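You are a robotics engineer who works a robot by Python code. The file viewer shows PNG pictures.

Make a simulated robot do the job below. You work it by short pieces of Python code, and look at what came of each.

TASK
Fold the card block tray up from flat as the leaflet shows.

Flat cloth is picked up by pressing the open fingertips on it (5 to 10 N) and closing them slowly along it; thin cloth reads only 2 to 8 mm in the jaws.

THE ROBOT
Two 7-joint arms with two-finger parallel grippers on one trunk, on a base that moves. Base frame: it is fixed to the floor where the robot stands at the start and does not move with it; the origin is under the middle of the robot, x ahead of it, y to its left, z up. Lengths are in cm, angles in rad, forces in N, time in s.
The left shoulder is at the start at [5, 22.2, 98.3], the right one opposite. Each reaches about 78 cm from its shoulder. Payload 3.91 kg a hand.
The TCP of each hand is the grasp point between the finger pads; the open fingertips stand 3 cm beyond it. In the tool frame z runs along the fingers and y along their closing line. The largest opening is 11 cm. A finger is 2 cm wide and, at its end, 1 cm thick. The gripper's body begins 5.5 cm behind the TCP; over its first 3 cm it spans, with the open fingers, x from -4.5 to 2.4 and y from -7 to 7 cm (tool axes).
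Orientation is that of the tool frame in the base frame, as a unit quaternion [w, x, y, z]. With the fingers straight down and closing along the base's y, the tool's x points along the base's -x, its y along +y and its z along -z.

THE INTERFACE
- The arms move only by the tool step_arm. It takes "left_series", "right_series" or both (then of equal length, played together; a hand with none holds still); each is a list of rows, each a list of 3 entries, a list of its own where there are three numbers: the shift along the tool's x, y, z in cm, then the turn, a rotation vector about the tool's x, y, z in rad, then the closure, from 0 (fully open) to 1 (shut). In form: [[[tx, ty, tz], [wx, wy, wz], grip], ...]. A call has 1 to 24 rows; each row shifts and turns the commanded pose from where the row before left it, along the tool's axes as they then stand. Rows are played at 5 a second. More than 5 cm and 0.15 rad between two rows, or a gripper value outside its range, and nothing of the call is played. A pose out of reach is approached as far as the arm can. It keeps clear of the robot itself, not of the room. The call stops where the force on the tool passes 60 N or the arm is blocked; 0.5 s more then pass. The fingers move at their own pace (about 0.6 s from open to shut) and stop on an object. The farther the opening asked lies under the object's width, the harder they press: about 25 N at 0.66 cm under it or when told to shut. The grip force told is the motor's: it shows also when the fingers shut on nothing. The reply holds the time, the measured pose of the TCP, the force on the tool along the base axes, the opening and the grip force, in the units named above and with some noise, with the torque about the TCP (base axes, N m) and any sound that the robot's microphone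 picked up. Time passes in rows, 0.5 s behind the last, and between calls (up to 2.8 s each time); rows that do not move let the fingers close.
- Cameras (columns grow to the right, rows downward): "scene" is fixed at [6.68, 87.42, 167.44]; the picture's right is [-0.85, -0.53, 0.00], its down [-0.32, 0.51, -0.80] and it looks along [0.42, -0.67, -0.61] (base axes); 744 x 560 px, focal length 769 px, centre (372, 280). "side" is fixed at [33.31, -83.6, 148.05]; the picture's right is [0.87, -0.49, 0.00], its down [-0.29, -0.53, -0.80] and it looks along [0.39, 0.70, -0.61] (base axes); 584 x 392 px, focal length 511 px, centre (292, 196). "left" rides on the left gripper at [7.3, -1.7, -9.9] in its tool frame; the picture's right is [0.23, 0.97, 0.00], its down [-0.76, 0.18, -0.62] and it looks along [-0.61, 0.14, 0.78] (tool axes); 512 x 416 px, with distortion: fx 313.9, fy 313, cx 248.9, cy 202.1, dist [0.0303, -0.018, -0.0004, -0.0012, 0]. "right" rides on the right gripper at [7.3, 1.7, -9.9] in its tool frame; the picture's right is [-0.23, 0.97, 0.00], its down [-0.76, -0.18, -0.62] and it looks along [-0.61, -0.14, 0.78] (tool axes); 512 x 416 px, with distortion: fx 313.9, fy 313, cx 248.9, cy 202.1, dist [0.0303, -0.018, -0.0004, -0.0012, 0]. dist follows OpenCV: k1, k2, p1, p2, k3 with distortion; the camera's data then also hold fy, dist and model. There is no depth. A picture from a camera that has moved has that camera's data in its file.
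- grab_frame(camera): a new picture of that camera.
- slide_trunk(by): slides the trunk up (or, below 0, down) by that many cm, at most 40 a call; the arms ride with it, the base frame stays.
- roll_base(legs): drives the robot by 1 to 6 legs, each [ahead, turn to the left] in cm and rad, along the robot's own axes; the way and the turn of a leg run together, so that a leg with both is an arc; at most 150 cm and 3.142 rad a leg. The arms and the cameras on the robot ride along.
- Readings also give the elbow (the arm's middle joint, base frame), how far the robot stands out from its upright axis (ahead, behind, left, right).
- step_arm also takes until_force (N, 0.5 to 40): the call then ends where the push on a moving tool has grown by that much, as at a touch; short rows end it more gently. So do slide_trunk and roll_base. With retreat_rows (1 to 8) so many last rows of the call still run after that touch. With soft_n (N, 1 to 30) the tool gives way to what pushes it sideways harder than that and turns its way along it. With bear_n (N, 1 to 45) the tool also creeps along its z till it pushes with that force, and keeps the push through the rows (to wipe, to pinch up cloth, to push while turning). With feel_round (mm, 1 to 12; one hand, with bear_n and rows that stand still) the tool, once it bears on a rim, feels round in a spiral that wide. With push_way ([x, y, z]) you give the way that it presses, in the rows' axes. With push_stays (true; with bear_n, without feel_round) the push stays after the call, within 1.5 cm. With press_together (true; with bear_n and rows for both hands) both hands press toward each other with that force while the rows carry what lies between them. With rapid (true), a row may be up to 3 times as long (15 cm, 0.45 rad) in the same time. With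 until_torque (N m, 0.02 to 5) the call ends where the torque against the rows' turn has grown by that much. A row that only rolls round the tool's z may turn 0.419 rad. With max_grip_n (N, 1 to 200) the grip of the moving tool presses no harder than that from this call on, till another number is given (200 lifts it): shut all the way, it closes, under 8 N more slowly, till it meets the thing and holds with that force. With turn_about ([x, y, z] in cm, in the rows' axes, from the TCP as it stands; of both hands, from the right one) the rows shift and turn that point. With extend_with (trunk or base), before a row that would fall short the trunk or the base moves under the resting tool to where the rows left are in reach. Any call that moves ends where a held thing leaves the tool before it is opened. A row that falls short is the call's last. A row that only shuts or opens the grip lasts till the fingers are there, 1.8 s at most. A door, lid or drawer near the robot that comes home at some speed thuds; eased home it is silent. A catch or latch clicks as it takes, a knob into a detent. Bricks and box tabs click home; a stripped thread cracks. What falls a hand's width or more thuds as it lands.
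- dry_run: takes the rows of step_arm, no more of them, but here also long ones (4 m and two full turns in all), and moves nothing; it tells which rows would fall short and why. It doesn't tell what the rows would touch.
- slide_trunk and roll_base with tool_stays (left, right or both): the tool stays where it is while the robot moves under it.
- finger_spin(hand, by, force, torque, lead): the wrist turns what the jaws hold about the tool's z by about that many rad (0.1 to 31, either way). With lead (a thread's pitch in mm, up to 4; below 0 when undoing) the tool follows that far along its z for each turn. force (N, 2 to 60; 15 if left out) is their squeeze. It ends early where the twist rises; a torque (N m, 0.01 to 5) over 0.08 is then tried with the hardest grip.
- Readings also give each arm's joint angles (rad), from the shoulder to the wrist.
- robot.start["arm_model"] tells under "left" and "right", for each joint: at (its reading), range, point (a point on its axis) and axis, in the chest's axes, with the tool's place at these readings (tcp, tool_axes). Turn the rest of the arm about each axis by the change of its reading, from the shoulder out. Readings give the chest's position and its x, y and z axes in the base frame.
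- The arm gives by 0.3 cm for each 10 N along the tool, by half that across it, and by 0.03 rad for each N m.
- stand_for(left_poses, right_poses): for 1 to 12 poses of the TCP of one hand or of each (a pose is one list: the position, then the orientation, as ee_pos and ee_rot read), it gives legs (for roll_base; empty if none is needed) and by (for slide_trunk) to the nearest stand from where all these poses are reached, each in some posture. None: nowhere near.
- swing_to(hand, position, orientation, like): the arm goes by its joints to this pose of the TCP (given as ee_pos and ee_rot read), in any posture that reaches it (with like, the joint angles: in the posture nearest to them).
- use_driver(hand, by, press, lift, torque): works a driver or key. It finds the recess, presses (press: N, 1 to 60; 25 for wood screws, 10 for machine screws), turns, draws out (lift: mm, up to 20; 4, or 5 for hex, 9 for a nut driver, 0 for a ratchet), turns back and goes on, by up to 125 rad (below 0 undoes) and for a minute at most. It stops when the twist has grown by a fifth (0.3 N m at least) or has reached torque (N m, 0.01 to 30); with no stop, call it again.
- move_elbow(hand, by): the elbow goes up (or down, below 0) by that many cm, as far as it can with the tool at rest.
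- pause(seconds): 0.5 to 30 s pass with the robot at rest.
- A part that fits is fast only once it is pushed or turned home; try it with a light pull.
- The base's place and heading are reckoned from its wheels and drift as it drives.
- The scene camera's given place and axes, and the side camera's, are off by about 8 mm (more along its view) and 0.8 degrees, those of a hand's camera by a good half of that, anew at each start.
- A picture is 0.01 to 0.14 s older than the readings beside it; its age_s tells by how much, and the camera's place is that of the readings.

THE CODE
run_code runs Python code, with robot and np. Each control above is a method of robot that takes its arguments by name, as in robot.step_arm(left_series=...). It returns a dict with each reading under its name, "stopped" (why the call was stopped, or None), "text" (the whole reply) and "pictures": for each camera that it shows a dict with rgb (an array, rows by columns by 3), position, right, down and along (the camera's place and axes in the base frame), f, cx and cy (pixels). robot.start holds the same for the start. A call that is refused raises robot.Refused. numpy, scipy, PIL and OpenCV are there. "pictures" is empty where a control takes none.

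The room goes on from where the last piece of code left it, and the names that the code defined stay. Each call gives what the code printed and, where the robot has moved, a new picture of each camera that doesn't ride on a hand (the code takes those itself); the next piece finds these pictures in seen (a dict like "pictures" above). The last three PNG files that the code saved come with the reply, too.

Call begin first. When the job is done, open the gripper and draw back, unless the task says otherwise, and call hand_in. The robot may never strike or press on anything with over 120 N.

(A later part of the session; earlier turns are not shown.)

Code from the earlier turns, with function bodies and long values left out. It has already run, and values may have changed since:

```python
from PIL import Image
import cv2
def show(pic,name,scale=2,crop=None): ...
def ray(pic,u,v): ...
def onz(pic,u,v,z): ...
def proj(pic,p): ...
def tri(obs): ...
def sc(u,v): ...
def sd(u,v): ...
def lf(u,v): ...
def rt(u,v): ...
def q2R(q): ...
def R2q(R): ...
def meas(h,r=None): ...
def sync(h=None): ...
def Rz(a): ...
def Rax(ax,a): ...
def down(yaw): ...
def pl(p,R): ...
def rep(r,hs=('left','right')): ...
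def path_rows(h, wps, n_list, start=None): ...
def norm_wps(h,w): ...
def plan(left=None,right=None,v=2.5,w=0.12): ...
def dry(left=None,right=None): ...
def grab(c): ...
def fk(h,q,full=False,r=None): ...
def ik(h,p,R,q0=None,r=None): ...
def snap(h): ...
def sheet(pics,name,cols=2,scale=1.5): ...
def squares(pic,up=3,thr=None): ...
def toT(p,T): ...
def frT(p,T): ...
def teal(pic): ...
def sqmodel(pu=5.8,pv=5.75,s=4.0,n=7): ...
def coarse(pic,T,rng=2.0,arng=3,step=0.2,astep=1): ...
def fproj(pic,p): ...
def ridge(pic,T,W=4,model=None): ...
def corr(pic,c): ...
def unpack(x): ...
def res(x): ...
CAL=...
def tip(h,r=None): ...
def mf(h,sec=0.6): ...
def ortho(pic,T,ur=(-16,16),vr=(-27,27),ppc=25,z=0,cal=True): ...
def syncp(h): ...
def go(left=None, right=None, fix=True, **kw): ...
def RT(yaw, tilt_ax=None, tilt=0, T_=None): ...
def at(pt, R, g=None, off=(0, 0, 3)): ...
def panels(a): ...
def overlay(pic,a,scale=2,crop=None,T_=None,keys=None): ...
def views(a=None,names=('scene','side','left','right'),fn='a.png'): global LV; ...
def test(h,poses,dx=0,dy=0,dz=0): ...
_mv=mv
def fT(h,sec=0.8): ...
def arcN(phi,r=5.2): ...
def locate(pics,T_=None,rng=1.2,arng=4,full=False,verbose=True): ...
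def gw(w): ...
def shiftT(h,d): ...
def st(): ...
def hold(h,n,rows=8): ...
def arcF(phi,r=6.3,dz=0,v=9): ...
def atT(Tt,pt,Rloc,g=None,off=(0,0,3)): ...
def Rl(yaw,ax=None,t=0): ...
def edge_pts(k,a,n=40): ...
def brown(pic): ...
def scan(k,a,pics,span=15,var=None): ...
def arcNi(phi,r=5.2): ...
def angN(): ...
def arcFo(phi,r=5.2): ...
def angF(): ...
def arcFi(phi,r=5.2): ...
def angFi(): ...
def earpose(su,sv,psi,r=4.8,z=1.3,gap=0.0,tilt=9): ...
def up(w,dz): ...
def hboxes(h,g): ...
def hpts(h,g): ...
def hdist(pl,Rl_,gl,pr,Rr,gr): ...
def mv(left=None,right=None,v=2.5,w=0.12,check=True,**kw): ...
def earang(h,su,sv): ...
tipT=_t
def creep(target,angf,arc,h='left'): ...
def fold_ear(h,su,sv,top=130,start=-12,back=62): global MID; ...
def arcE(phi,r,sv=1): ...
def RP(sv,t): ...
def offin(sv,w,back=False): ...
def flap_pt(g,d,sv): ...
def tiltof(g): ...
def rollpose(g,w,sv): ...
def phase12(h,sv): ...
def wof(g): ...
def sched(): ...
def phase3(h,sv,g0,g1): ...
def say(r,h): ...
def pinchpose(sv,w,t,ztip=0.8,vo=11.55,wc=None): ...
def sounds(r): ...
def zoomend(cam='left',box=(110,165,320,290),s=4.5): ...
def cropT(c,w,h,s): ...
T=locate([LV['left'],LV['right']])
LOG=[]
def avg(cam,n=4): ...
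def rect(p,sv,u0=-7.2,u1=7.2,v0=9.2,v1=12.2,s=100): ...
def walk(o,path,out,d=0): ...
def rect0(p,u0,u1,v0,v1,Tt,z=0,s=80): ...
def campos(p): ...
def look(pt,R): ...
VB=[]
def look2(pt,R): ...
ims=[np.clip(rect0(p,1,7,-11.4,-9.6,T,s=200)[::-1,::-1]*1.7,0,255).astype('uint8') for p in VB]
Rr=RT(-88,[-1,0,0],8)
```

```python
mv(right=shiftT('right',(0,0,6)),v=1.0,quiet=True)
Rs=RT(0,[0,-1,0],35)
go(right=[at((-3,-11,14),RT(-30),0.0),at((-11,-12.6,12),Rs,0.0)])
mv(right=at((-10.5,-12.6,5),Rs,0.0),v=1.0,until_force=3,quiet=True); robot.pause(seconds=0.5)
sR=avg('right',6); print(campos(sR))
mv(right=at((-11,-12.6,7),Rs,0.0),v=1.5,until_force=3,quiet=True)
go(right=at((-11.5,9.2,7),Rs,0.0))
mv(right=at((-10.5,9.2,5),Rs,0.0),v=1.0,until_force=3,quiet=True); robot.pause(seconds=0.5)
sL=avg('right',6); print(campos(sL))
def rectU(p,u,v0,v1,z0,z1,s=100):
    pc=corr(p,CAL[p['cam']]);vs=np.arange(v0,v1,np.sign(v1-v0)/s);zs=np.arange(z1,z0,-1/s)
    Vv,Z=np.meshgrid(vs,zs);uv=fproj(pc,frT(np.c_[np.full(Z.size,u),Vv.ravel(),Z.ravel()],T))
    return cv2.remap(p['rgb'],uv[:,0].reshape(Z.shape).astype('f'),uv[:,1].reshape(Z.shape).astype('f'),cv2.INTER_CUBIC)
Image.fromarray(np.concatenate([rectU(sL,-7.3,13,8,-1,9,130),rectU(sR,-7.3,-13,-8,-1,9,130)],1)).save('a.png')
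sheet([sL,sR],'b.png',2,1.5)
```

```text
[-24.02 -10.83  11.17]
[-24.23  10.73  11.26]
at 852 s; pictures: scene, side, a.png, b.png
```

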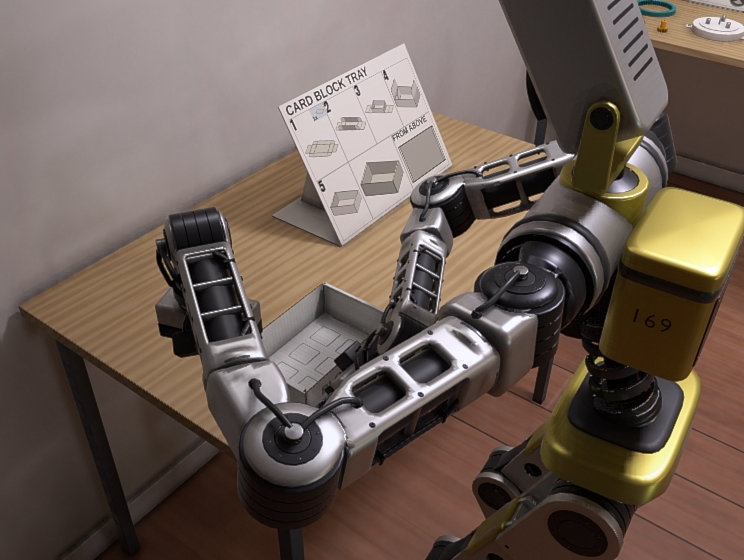

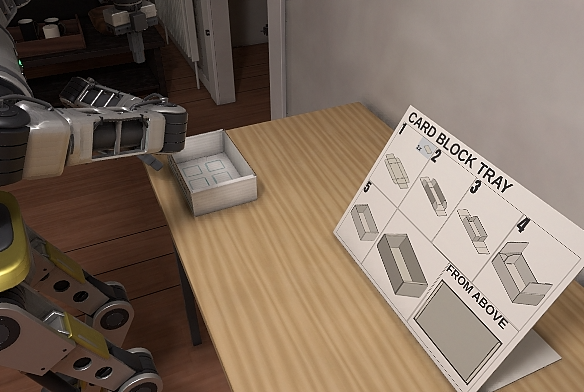

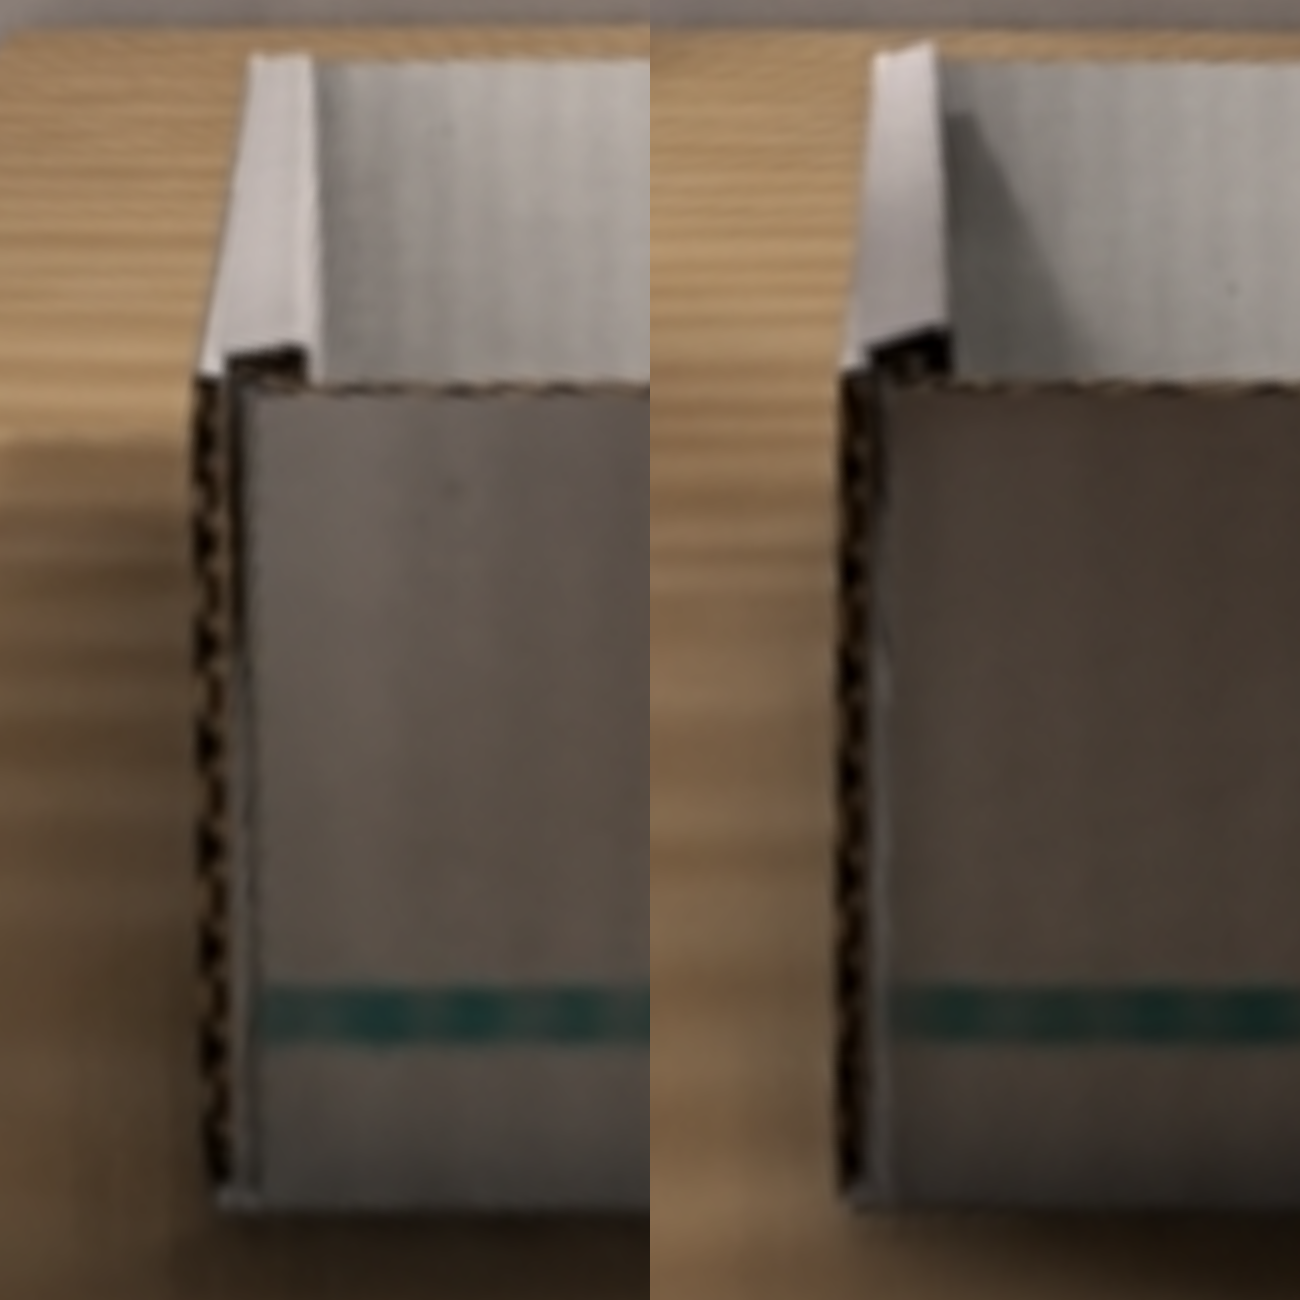

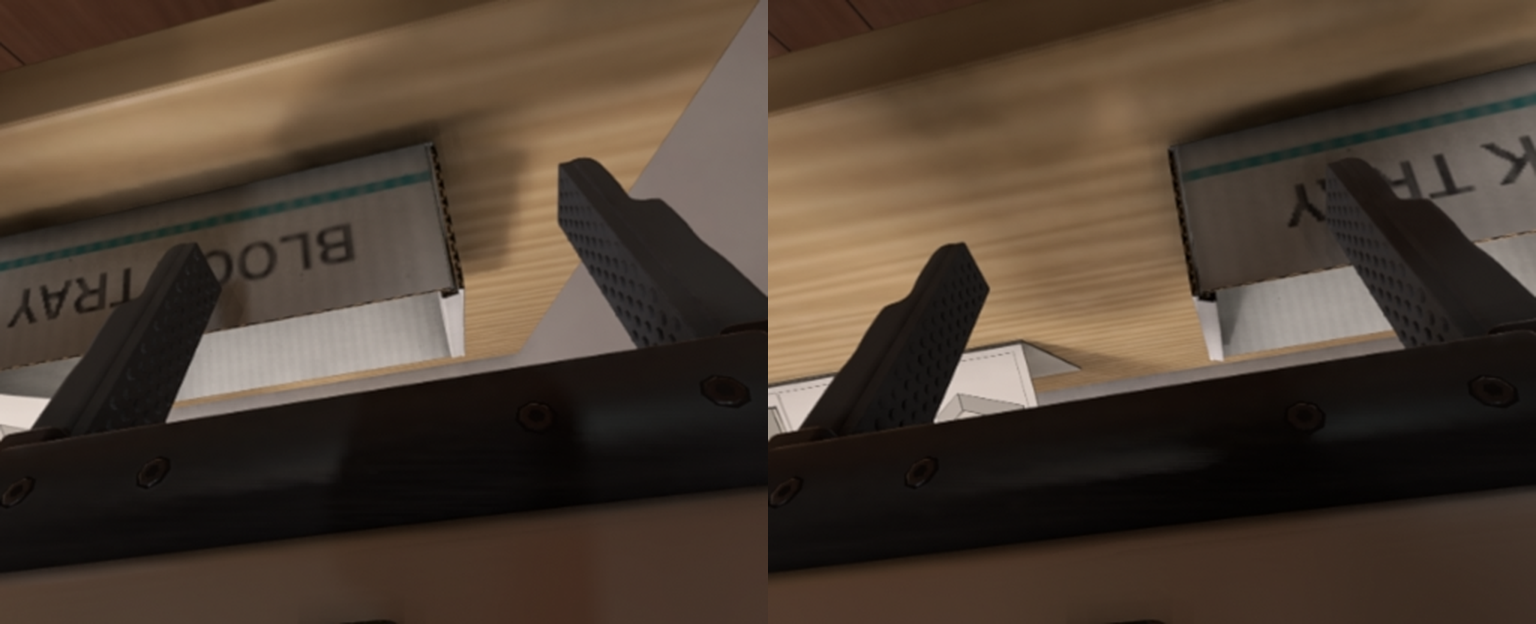

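```python
mv(right=at((-11.5,9.2,7),Rs,0.0),v=1.5,until_force=3,quiet=True)
go(right=at((-12,-12.6,7),Rs,0.0))
mv(right=at((-11,-12.6,5),Rs,0.0),v=1.0,until_force=3,quiet=True)
Rl_=RT(-90,[-1,0,0],4)
go(left=[at((0,5,16),Rl_,1.0),at((0,-10.5,11),Rl_,1.0)])
go(left=at((0,-10.5,7.3),Rl_,1.0)); robot.pause(seconds=0.5)
print(tipT('left'))
w0=avg('right',4)
Image.fromarray(rectU(w0,0,-14,-7,3,10,120)).save('a.png')
```

```text
!! dev right [-0.31 -0.02  0.01] 0.006
  !! dev right [ 0.2   0.04 -0.25] 0.004
[ -0.02 -10.58   7.39]
at 863 s; pictures: scene, side, a.png
```

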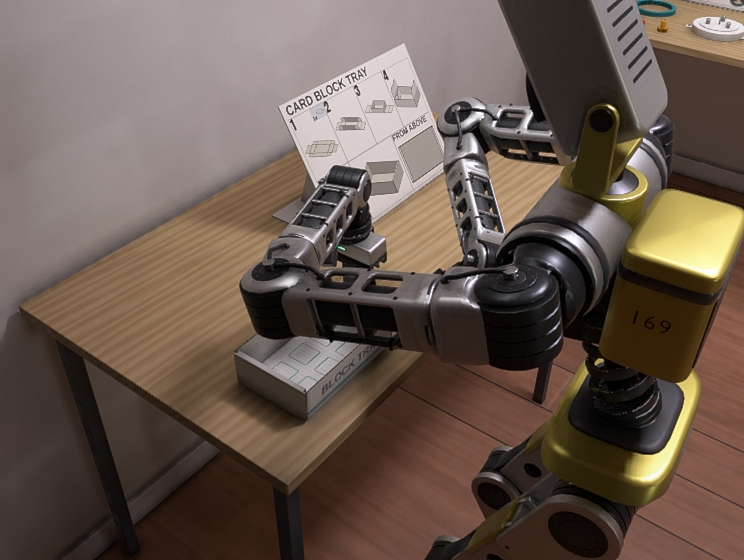

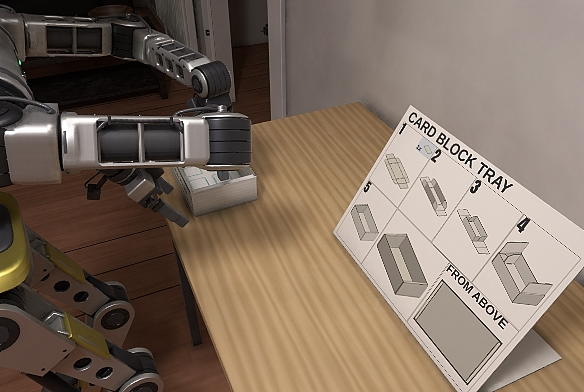

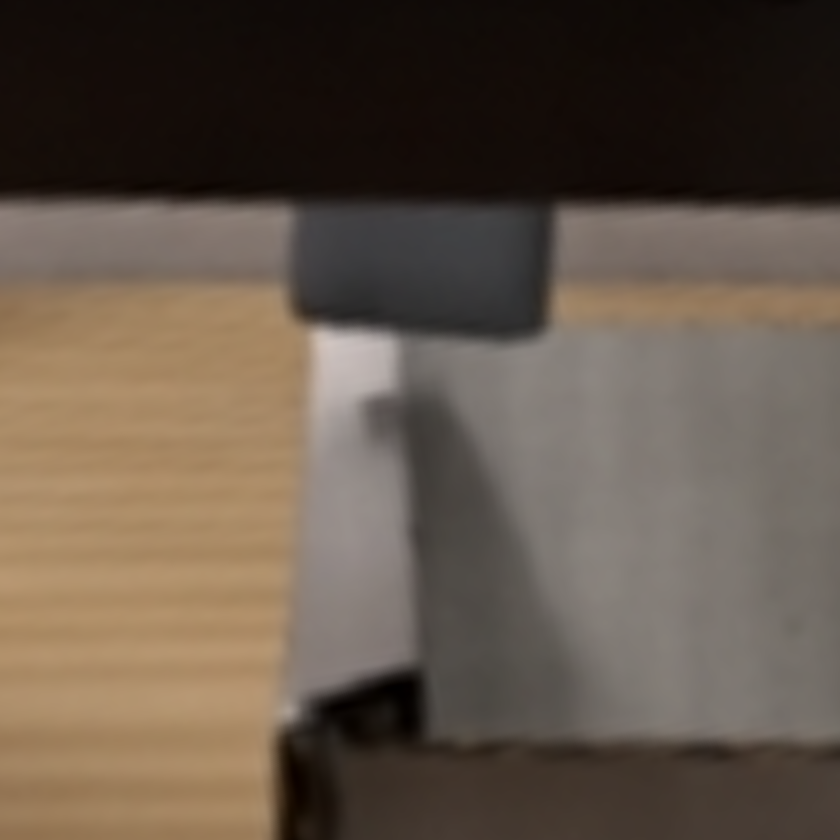

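```python
def meanF(r,h): return Rz(T[3]).T@np.array(r[h+'_mean force'])
WS=[];n0=len(LOG)
r=mv(left=shiftT('left',(0,0,-0.5)),v=0.15,hold=3,quiet=True); print(tipT('left'),meanF(r,'left'))
for i in range(12):
    r=mv(left=shiftT('left',(0,0,-0.1)),v=0.1,hold=3,quiet=True,check=False) if False else _mv(left=shiftT('left',(0,0,-0.1)),v=0.1,hold=3,quiet=True)
    F=meanF(r,'left'); print(i,tipT('left'),F)
    if F[2]>1: WS.append(avg('right',3))
    if F[2]>14 or len(LOG)>n0: break
Image.fromarray(np.concatenate([rectU(w,-7.3,-12.2,-9.7,4.5,9,120) for w in [w0]+WS[-5:]],1)).save('a.png')
```

```text
[  0.1  -10.42   6.72] [-0.13  0.1  -0.01]
0 [  0.04 -10.47   6.63] [ 0.09  0.24 -0.27]
1 [  0.04 -10.49   6.67] [-0.05 -0.13  0.26]
2 [  0.06 -10.58   6.58] [-0.07 -0.01 -0.21]
3 [  0.07 -10.59   6.56] [0.07 0.15 2.03]
4 [  0.07 -10.59   6.55] [0.16 0.51 4.51]
  !! dev left [ 0.07 -0.09  0.34] 0.004
5 [  0.07 -10.58   6.54] [ 0.77 -0.72  6.25]
  !! dev left [ 0.07 -0.1   0.43] 0.005
6 [  0.07 -10.59   6.53] [-0.72  0.8   8.44]
  !! dev left [ 0.09 -0.05  0.49] 0.003
7 [  0.1  -10.54   6.49] [-0.87  1.2  10.2 ]
  !! dev left [ 0.1  -0.05  0.58] 0.003
8 [  0.09 -10.55   6.48] [-2.66  1.48 14.46]
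at 873 s; pictures: scene, side, a.png
```

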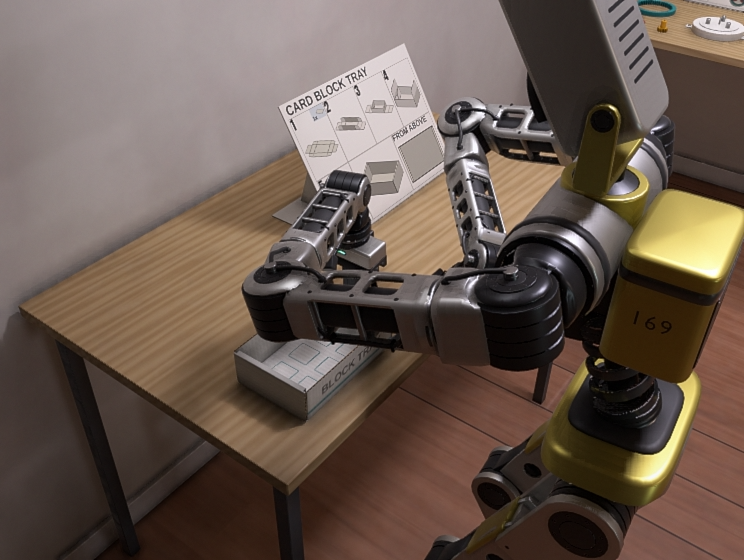

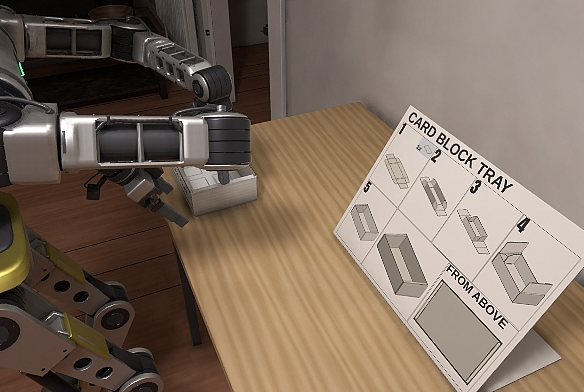

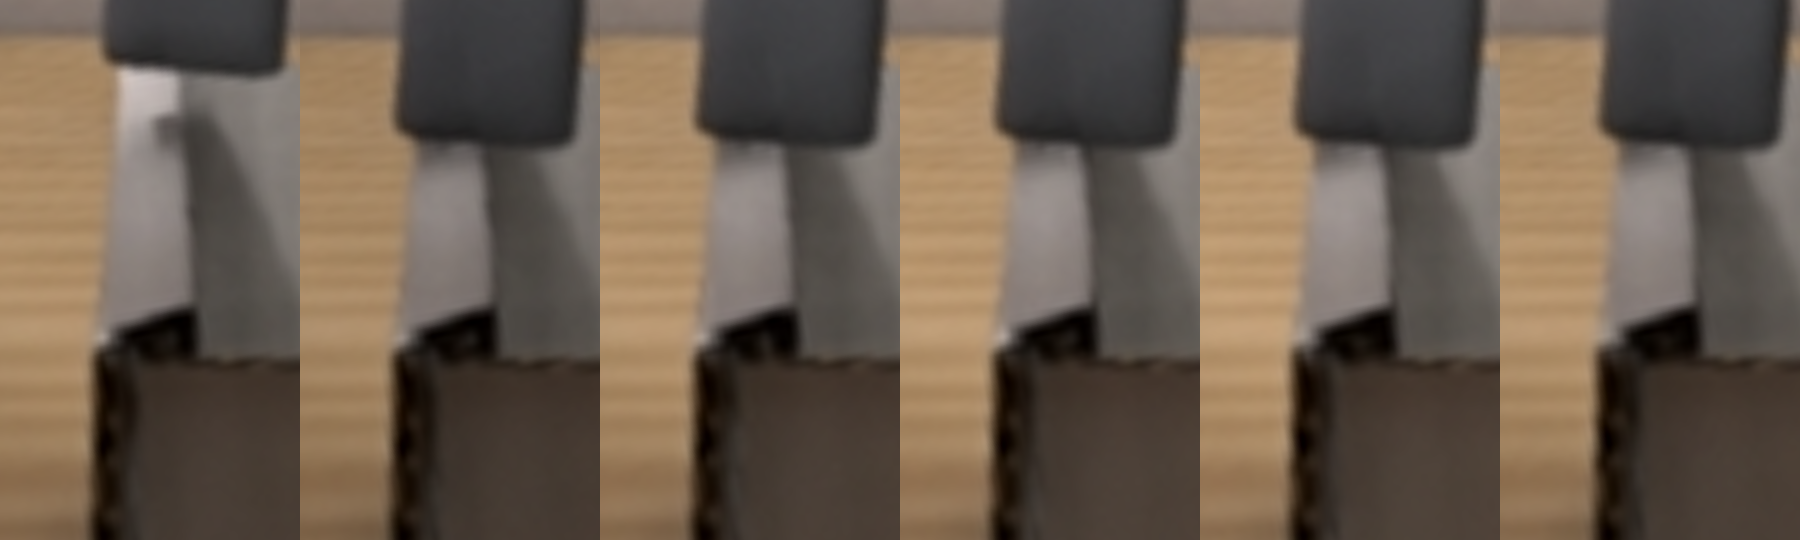

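```python
_mv(left=shiftT('left',(0,0,3)),v=0.4,quiet=True)
Rpush=RT(-90,[-1,0,0],33); Rtop=RT(90,[1,0,0],15)
go(left=at((0,-2,11),Rpush,1.0))
mv(right=at((-12,-14,9),Rs,0.0),v=1.5,until_force=3,quiet=True)
go(right=[at((-8,-18,15),RT(20),1.0),at((0,-15,12),Rtop,1.0)])
a=at((0,-10.55,1.75),Rpush,1.0,off=(-1,0,3)); b=at((0,-11.0,6.45),Rtop,1.0,off=(1,0,3))
print('clear',hdist(*a,*b))
st()
```

```text
!! dev right [ 0.05  0.19 -0.35] 0.004
clear 1.192991004150079
  left tip [-0.03 -2.16 10.87] F [ 0.01  0.09 -0.14] M [-0.02  0.01 -0.02] dev [-0.03 -0.17 -0.13] [ 0.29 -0.27 -0.28] w 0.0
  right tip [ -0.04 -14.94  12.  ] F [ 0.12 -0.39  0.07] M [-0.02 -0.04  0.  ] dev [-0.04  0.06  0.  ] [-0.05 -0.02 -0.08] w 0.01
at 885 s; pictures: scene, side
```

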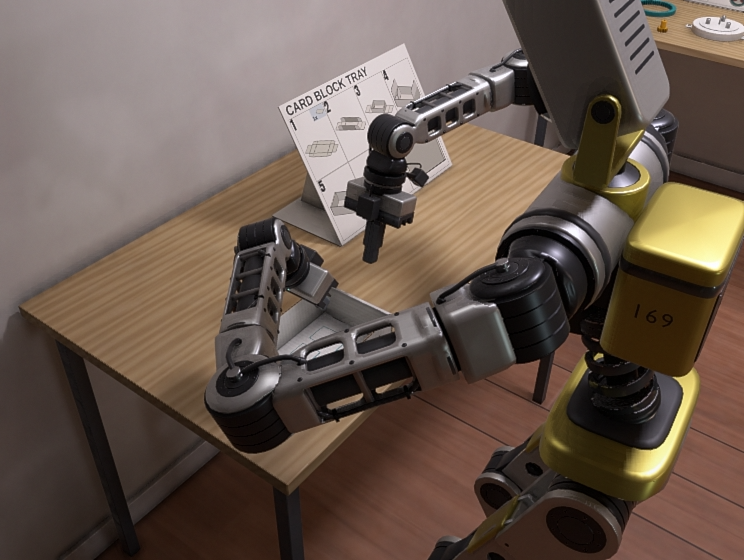

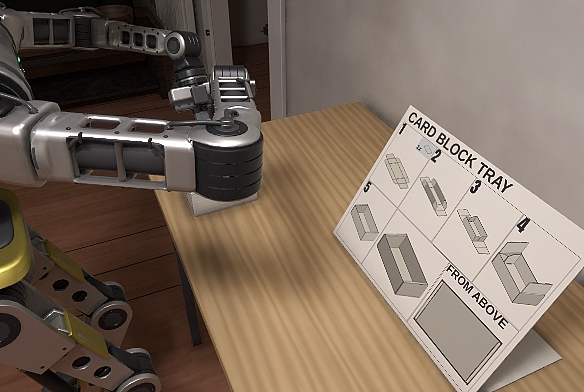

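```python
def edgeT(h,off):
    p,R=meas(h); return Rz(T[3]).T@(p+R@np.array(off,float)-T[:3])
go(left=at((0,-8.8,7),Rpush,1.0,off=(-1,0,3)))
mv(left=at((0,-9.3,1.9),Rpush,1.0,off=(-1,0,3)),v=0.8,until_force=3,quiet=True)
robot.pause(seconds=0.5)
pl=avg('left',3)
T=locate([pl],rng=0.8,arng=2)
go(right=at((0,-11.0,8.5),Rtop,1.0,off=(1,0,3)))
go(right=at((0,-11.0,7.3),Rtop,1.0,off=(1,0,3)))
print(edgeT('left',(-1,0,3)),edgeT('right',(1,0,3)))
sheet([avg('left',3),avg('right',3)],'b.png',2,1.7)
```

```text
!! dev left [0.   0.26 0.22] 0.007
T [63.48 12.35 78.27 -3.91] n [41] rms 0.89
[ 0.35 -8.94  2.1 ] [  0.11 -10.95   7.21]
at 894 s; pictures: scene, side, b.png
```

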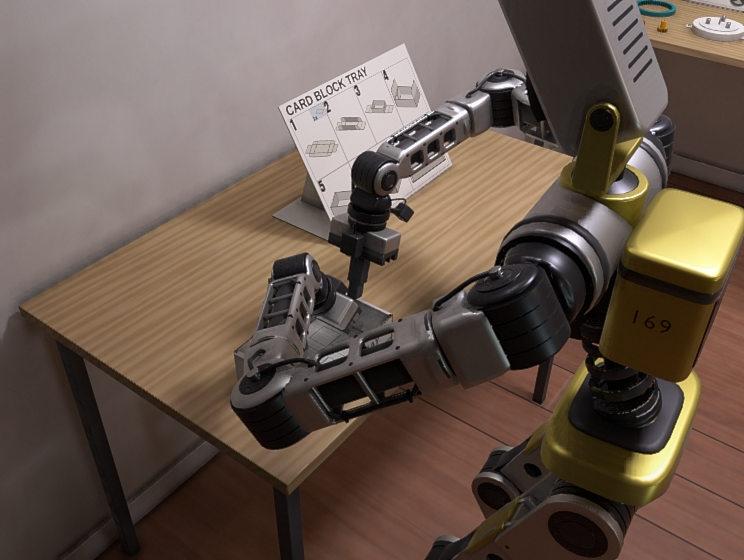

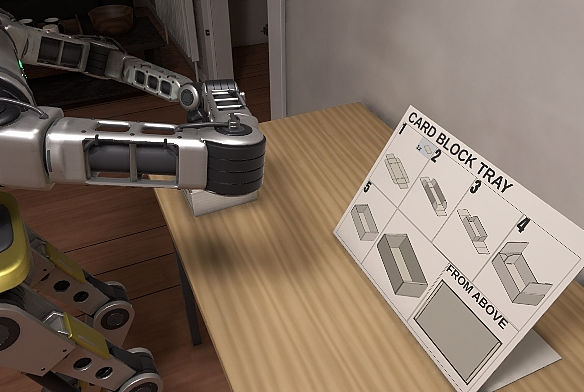

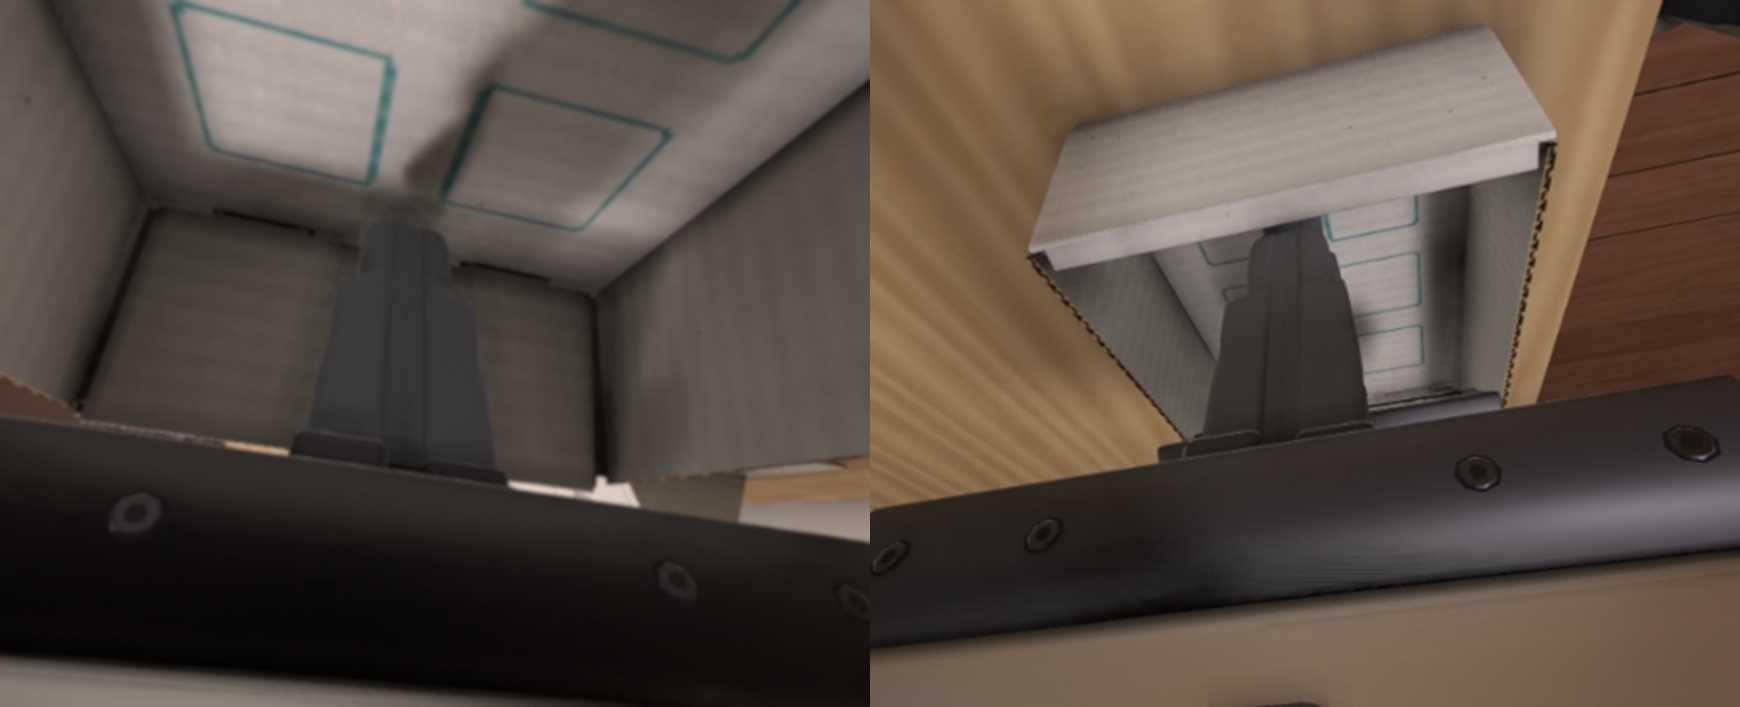

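```python
n0=len(LOG)
r=_mv(right=shiftT('right',(0,0,-0.4)),v=0.15,hold=3,quiet=True); print(edgeT('right',(1,0,3)),meanF(r,'right'))
for i in range(10):
    r=_mv(right=shiftT('right',(0,0,-0.1)),v=0.1,hold=3,quiet=True)
    F=meanF(r,'right'); print(i,edgeT('right',(1,0,3)),F)
    if F[2]>5 or len(LOG)>n0: break
k0=avg('left',4)
sheet([k0,avg('right',3)],'b.png',2,1.7)
```

```text
[  0.04 -10.88   6.84] [-0.02  0.3   0.01]
0 [  0.11 -10.97   6.6 ] [-0.08 -0.16 -0.42]
1 [  0.11 -10.96   6.61] [-0.08  0.    0.06]
2 [ -0.08 -11.02   6.54] [-0.04 -0.24 -0.04]
3 [  0.08 -10.83   6.55] [ 0.17 -0.01  0.33]
4 [  0.08 -10.83   6.54] [-0.21 -0.31  2.54]
  !! dev right [0.08 0.17 0.23] 0.002
5 [  0.08 -10.82   6.53] [ 0.04 -0.43  4.63]
  !! dev right [0.08 0.18 0.32] 0.002
6 [  0.08 -10.81   6.52] [-0.49 -0.9   6.56]
at 901 s; pictures: scene, side, b.png
```

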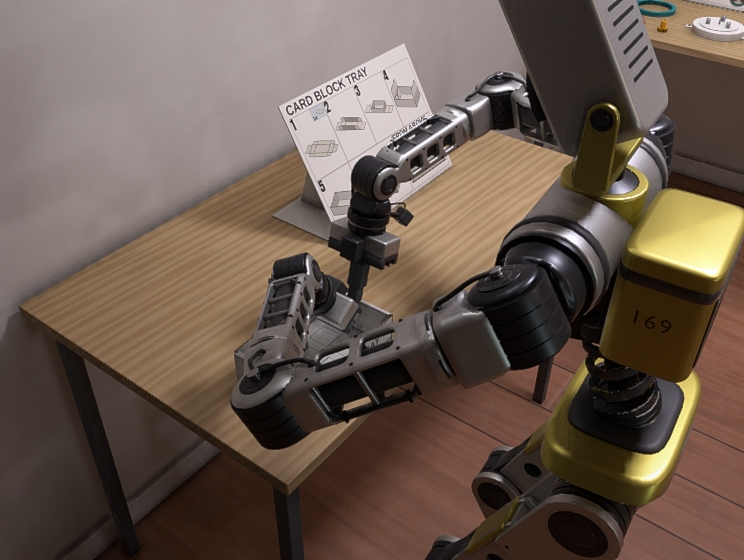

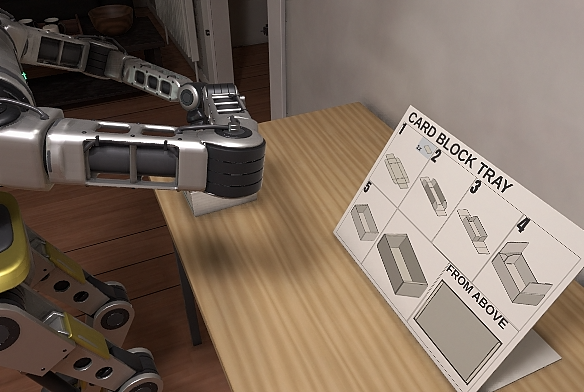

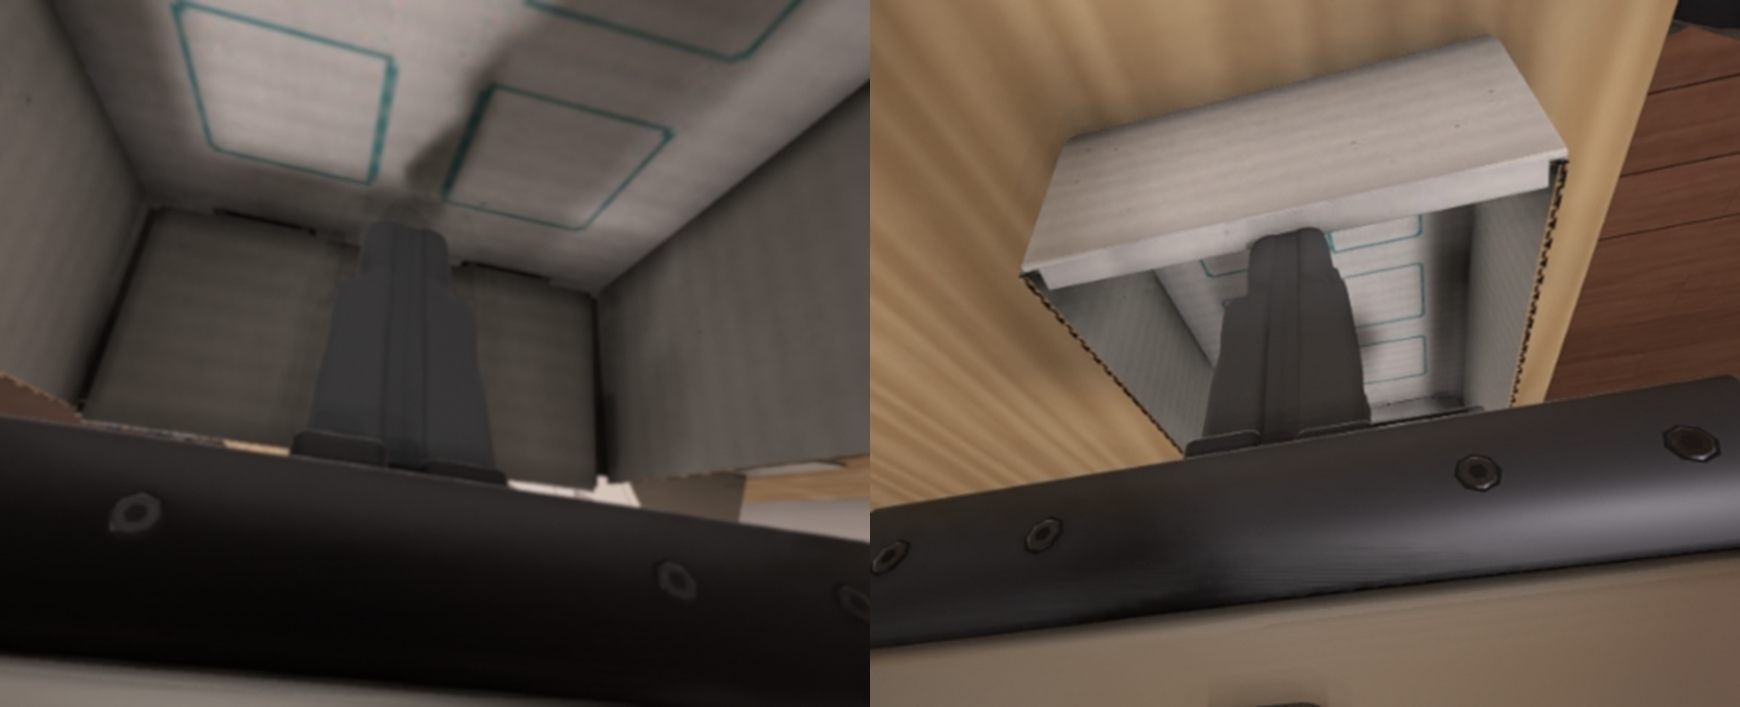

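```python
n0=len(LOG)
r=_mv(left=shiftT('left',(0,-0.8,-0.2)),v=0.2,hold=3,quiet=True); print(edgeT('left',(-1,0,3)),meanF(r,'left'),meanF(r,'right'))
KS=[avg('left',3)]
for i in range(14):
    r=_mv(left=shiftT('left',(0,-0.1,-0.02)),v=0.11,hold=3,quiet=True)
    F=meanF(r,'left'); print(i,edgeT('left',(-1,0,3)),F,'|',edgeT('right',(1,0,3)),meanF(r,'right'))
    if F[1]>0.7: KS.append(avg('left',3))
    if F[1]>4.5 or len(LOG)>n0: break
Image.fromarray(np.concatenate([np.clip(rect0(p,-7,7,-12,-9.5,T,s=100)[::-1,::-1]*1.9,0,255).astype('uint8') for p in KS[:1]+KS[1:][-4:]])).save('a.png')
```

```text
[ 0.45 -9.87  1.81] [-0.24  0.02 -0.21] [-0.46 -0.78  6.4 ]
0 [ 0.39 -9.97  1.91] [ 0.2  -0.2   0.17] | [  0.08 -10.81   6.52] [-0.58 -1.01  6.33]
1 [  0.45 -10.02   1.82] [0.08 0.07 0.34] | [  0.08 -10.81   6.52] [-0.51 -0.75  6.1 ]
  !! dev left [0.05 0.24 0.32] 0.011
2 [  0.39 -10.08   1.94] [ 0.28  0.03 -0.07] | [  0.08 -10.81   6.52] [-0.89 -0.57  6.06]
  !! dev left [-0.01  0.16  0.31] 0.011
3 [  0.34 -10.27   1.91] [ 0.    0.14 -0.21] | [  0.08 -10.81   6.52] [-0.23 -0.6   6.32]
  !! dev left [0.1  0.27 0.27] 0.011
4 [  0.44 -10.25   1.85] [-0.07  0.29 -0.14] | [  0.08 -10.81   6.52] [-0.36 -0.66  5.86]
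  !! dev left [0.14 0.33 0.31] 0.011
5 [  0.48 -10.29   1.87] [ 0.01  1.42 -0.03] | [  0.08 -10.81   6.52] [-0.49 -0.98  6.41]
  !! dev left [0.13 0.42 0.36] 0.011
6 [  0.45 -10.31   1.91] [-0.09  2.91 -0.13] | [  0.08 -10.82   6.52] [-0.26 -0.79  6.45]
  !! dev left [0.21 0.5  0.22] 0.013
7 [  0.54 -10.31   1.74] [0.28 4.   0.17] | [  0.08 -10.83   6.52] [-0.47 -1.61  6.41]
  !! dev left [0.07 0.53 0.19] 0.011
8 [  0.4  -10.39   1.69] [-0.04  4.68  0.06] | [  0.09 -10.86   6.53] [-0.64 -1.98  6.87]
at 911 s; pictures: scene, side, a.png
```

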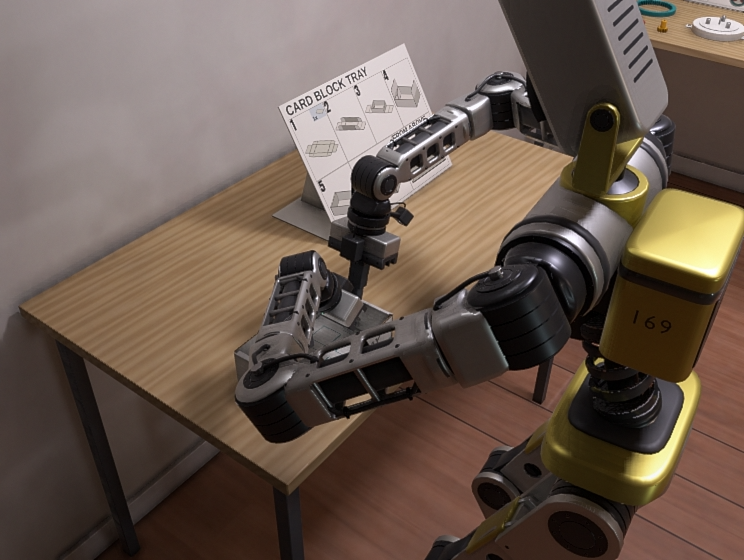

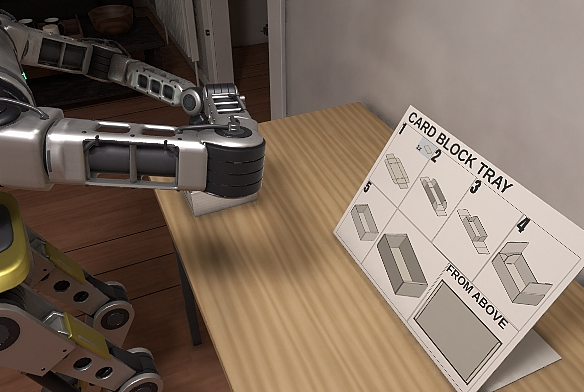

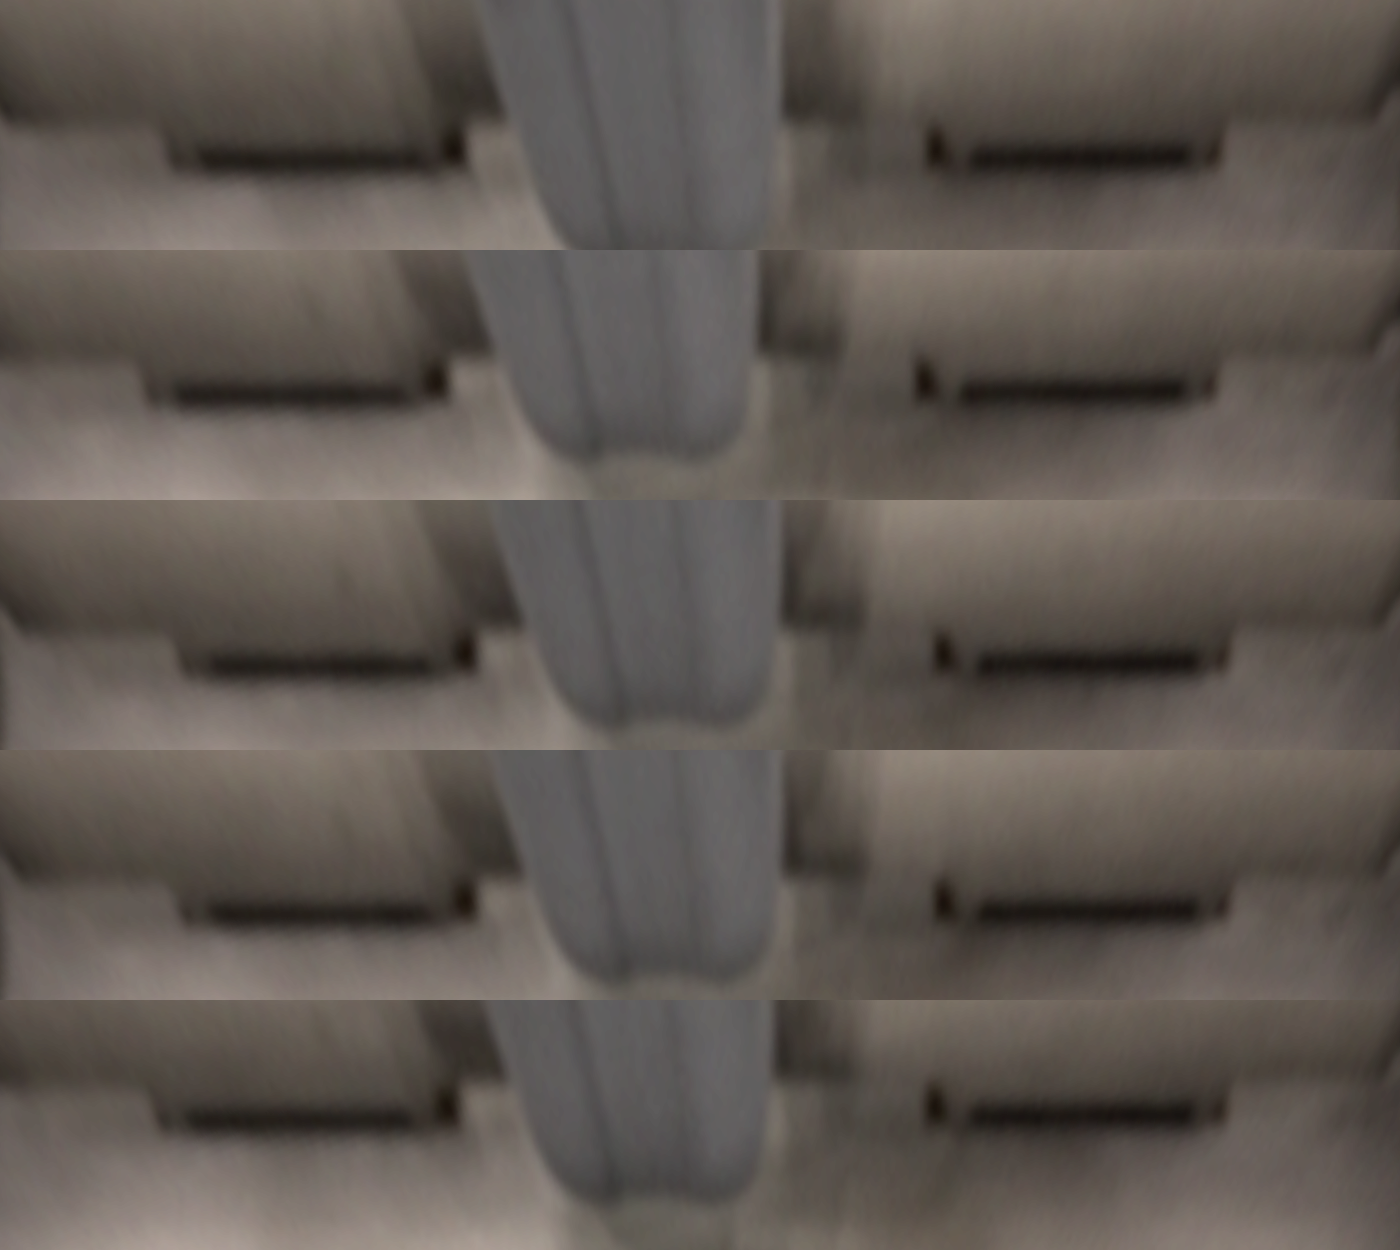

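```python
n0=len(LOG)
for i in range(6):
    r=_mv(left=shiftT('left',(0,-0.1,-0.02)),v=0.11,hold=3,quiet=True)
    F=meanF(r,'left'); Fr=meanF(r,'right'); print(i,edgeT('left',(-1,0,3)),F,'|',edgeT('right',(1,0,3)),Fr)
    KS.append(avg('left',3))
    if F[1]>7.5 or len(LOG)>n0 or Fr[2]<4: break
Image.fromarray(np.concatenate([np.clip(rect0(p,-7,7,-12.2,-9.8,T,s=100)[::-1,::-1]*1.9,0,255).astype('uint8') for p in KS[-5:]])).save('a.png')
sheet([KS[-1],avg('right',3)],'b.png',2,1.7)
```

```text
!! dev left [0.06 0.6  0.23] 0.014
0 [  0.38 -10.42   1.7 ] [-0.14  4.81  0.07] | [ -0.07 -10.95   6.51] [-0.56 -2.05  6.89]
  !! dev left [0.19 0.45 0.15] 0.014
1 [  0.53 -10.66   1.6 ] [-0.13  5.84  0.06] | [ -0.06 -10.97   6.51] [-0.59 -2.4   7.43]
  !! dev left [0.18 0.49 0.19] 0.015
2 [  0.51 -10.72   1.62] [-0.09  6.12  0.28] | [ -0.06 -10.98   6.51] [-0.42 -2.61  7.24]
  !! dev left [0.2  0.61 0.23] 0.015
3 [  0.52 -10.69   1.64] [0.05 6.39 0.37] | [ -0.05 -11.01   6.51] [ 0.14 -3.55  7.55]
  !! dev left [0.17 0.04 0.34] 0.011
4 [  0.52 -11.37   1.75] [0.18 1.72 0.12] | [  0.09 -10.85   6.19] [ 0.08 -0.85  1.96]
at 916 s; pictures: scene, side, a.png, b.png
```

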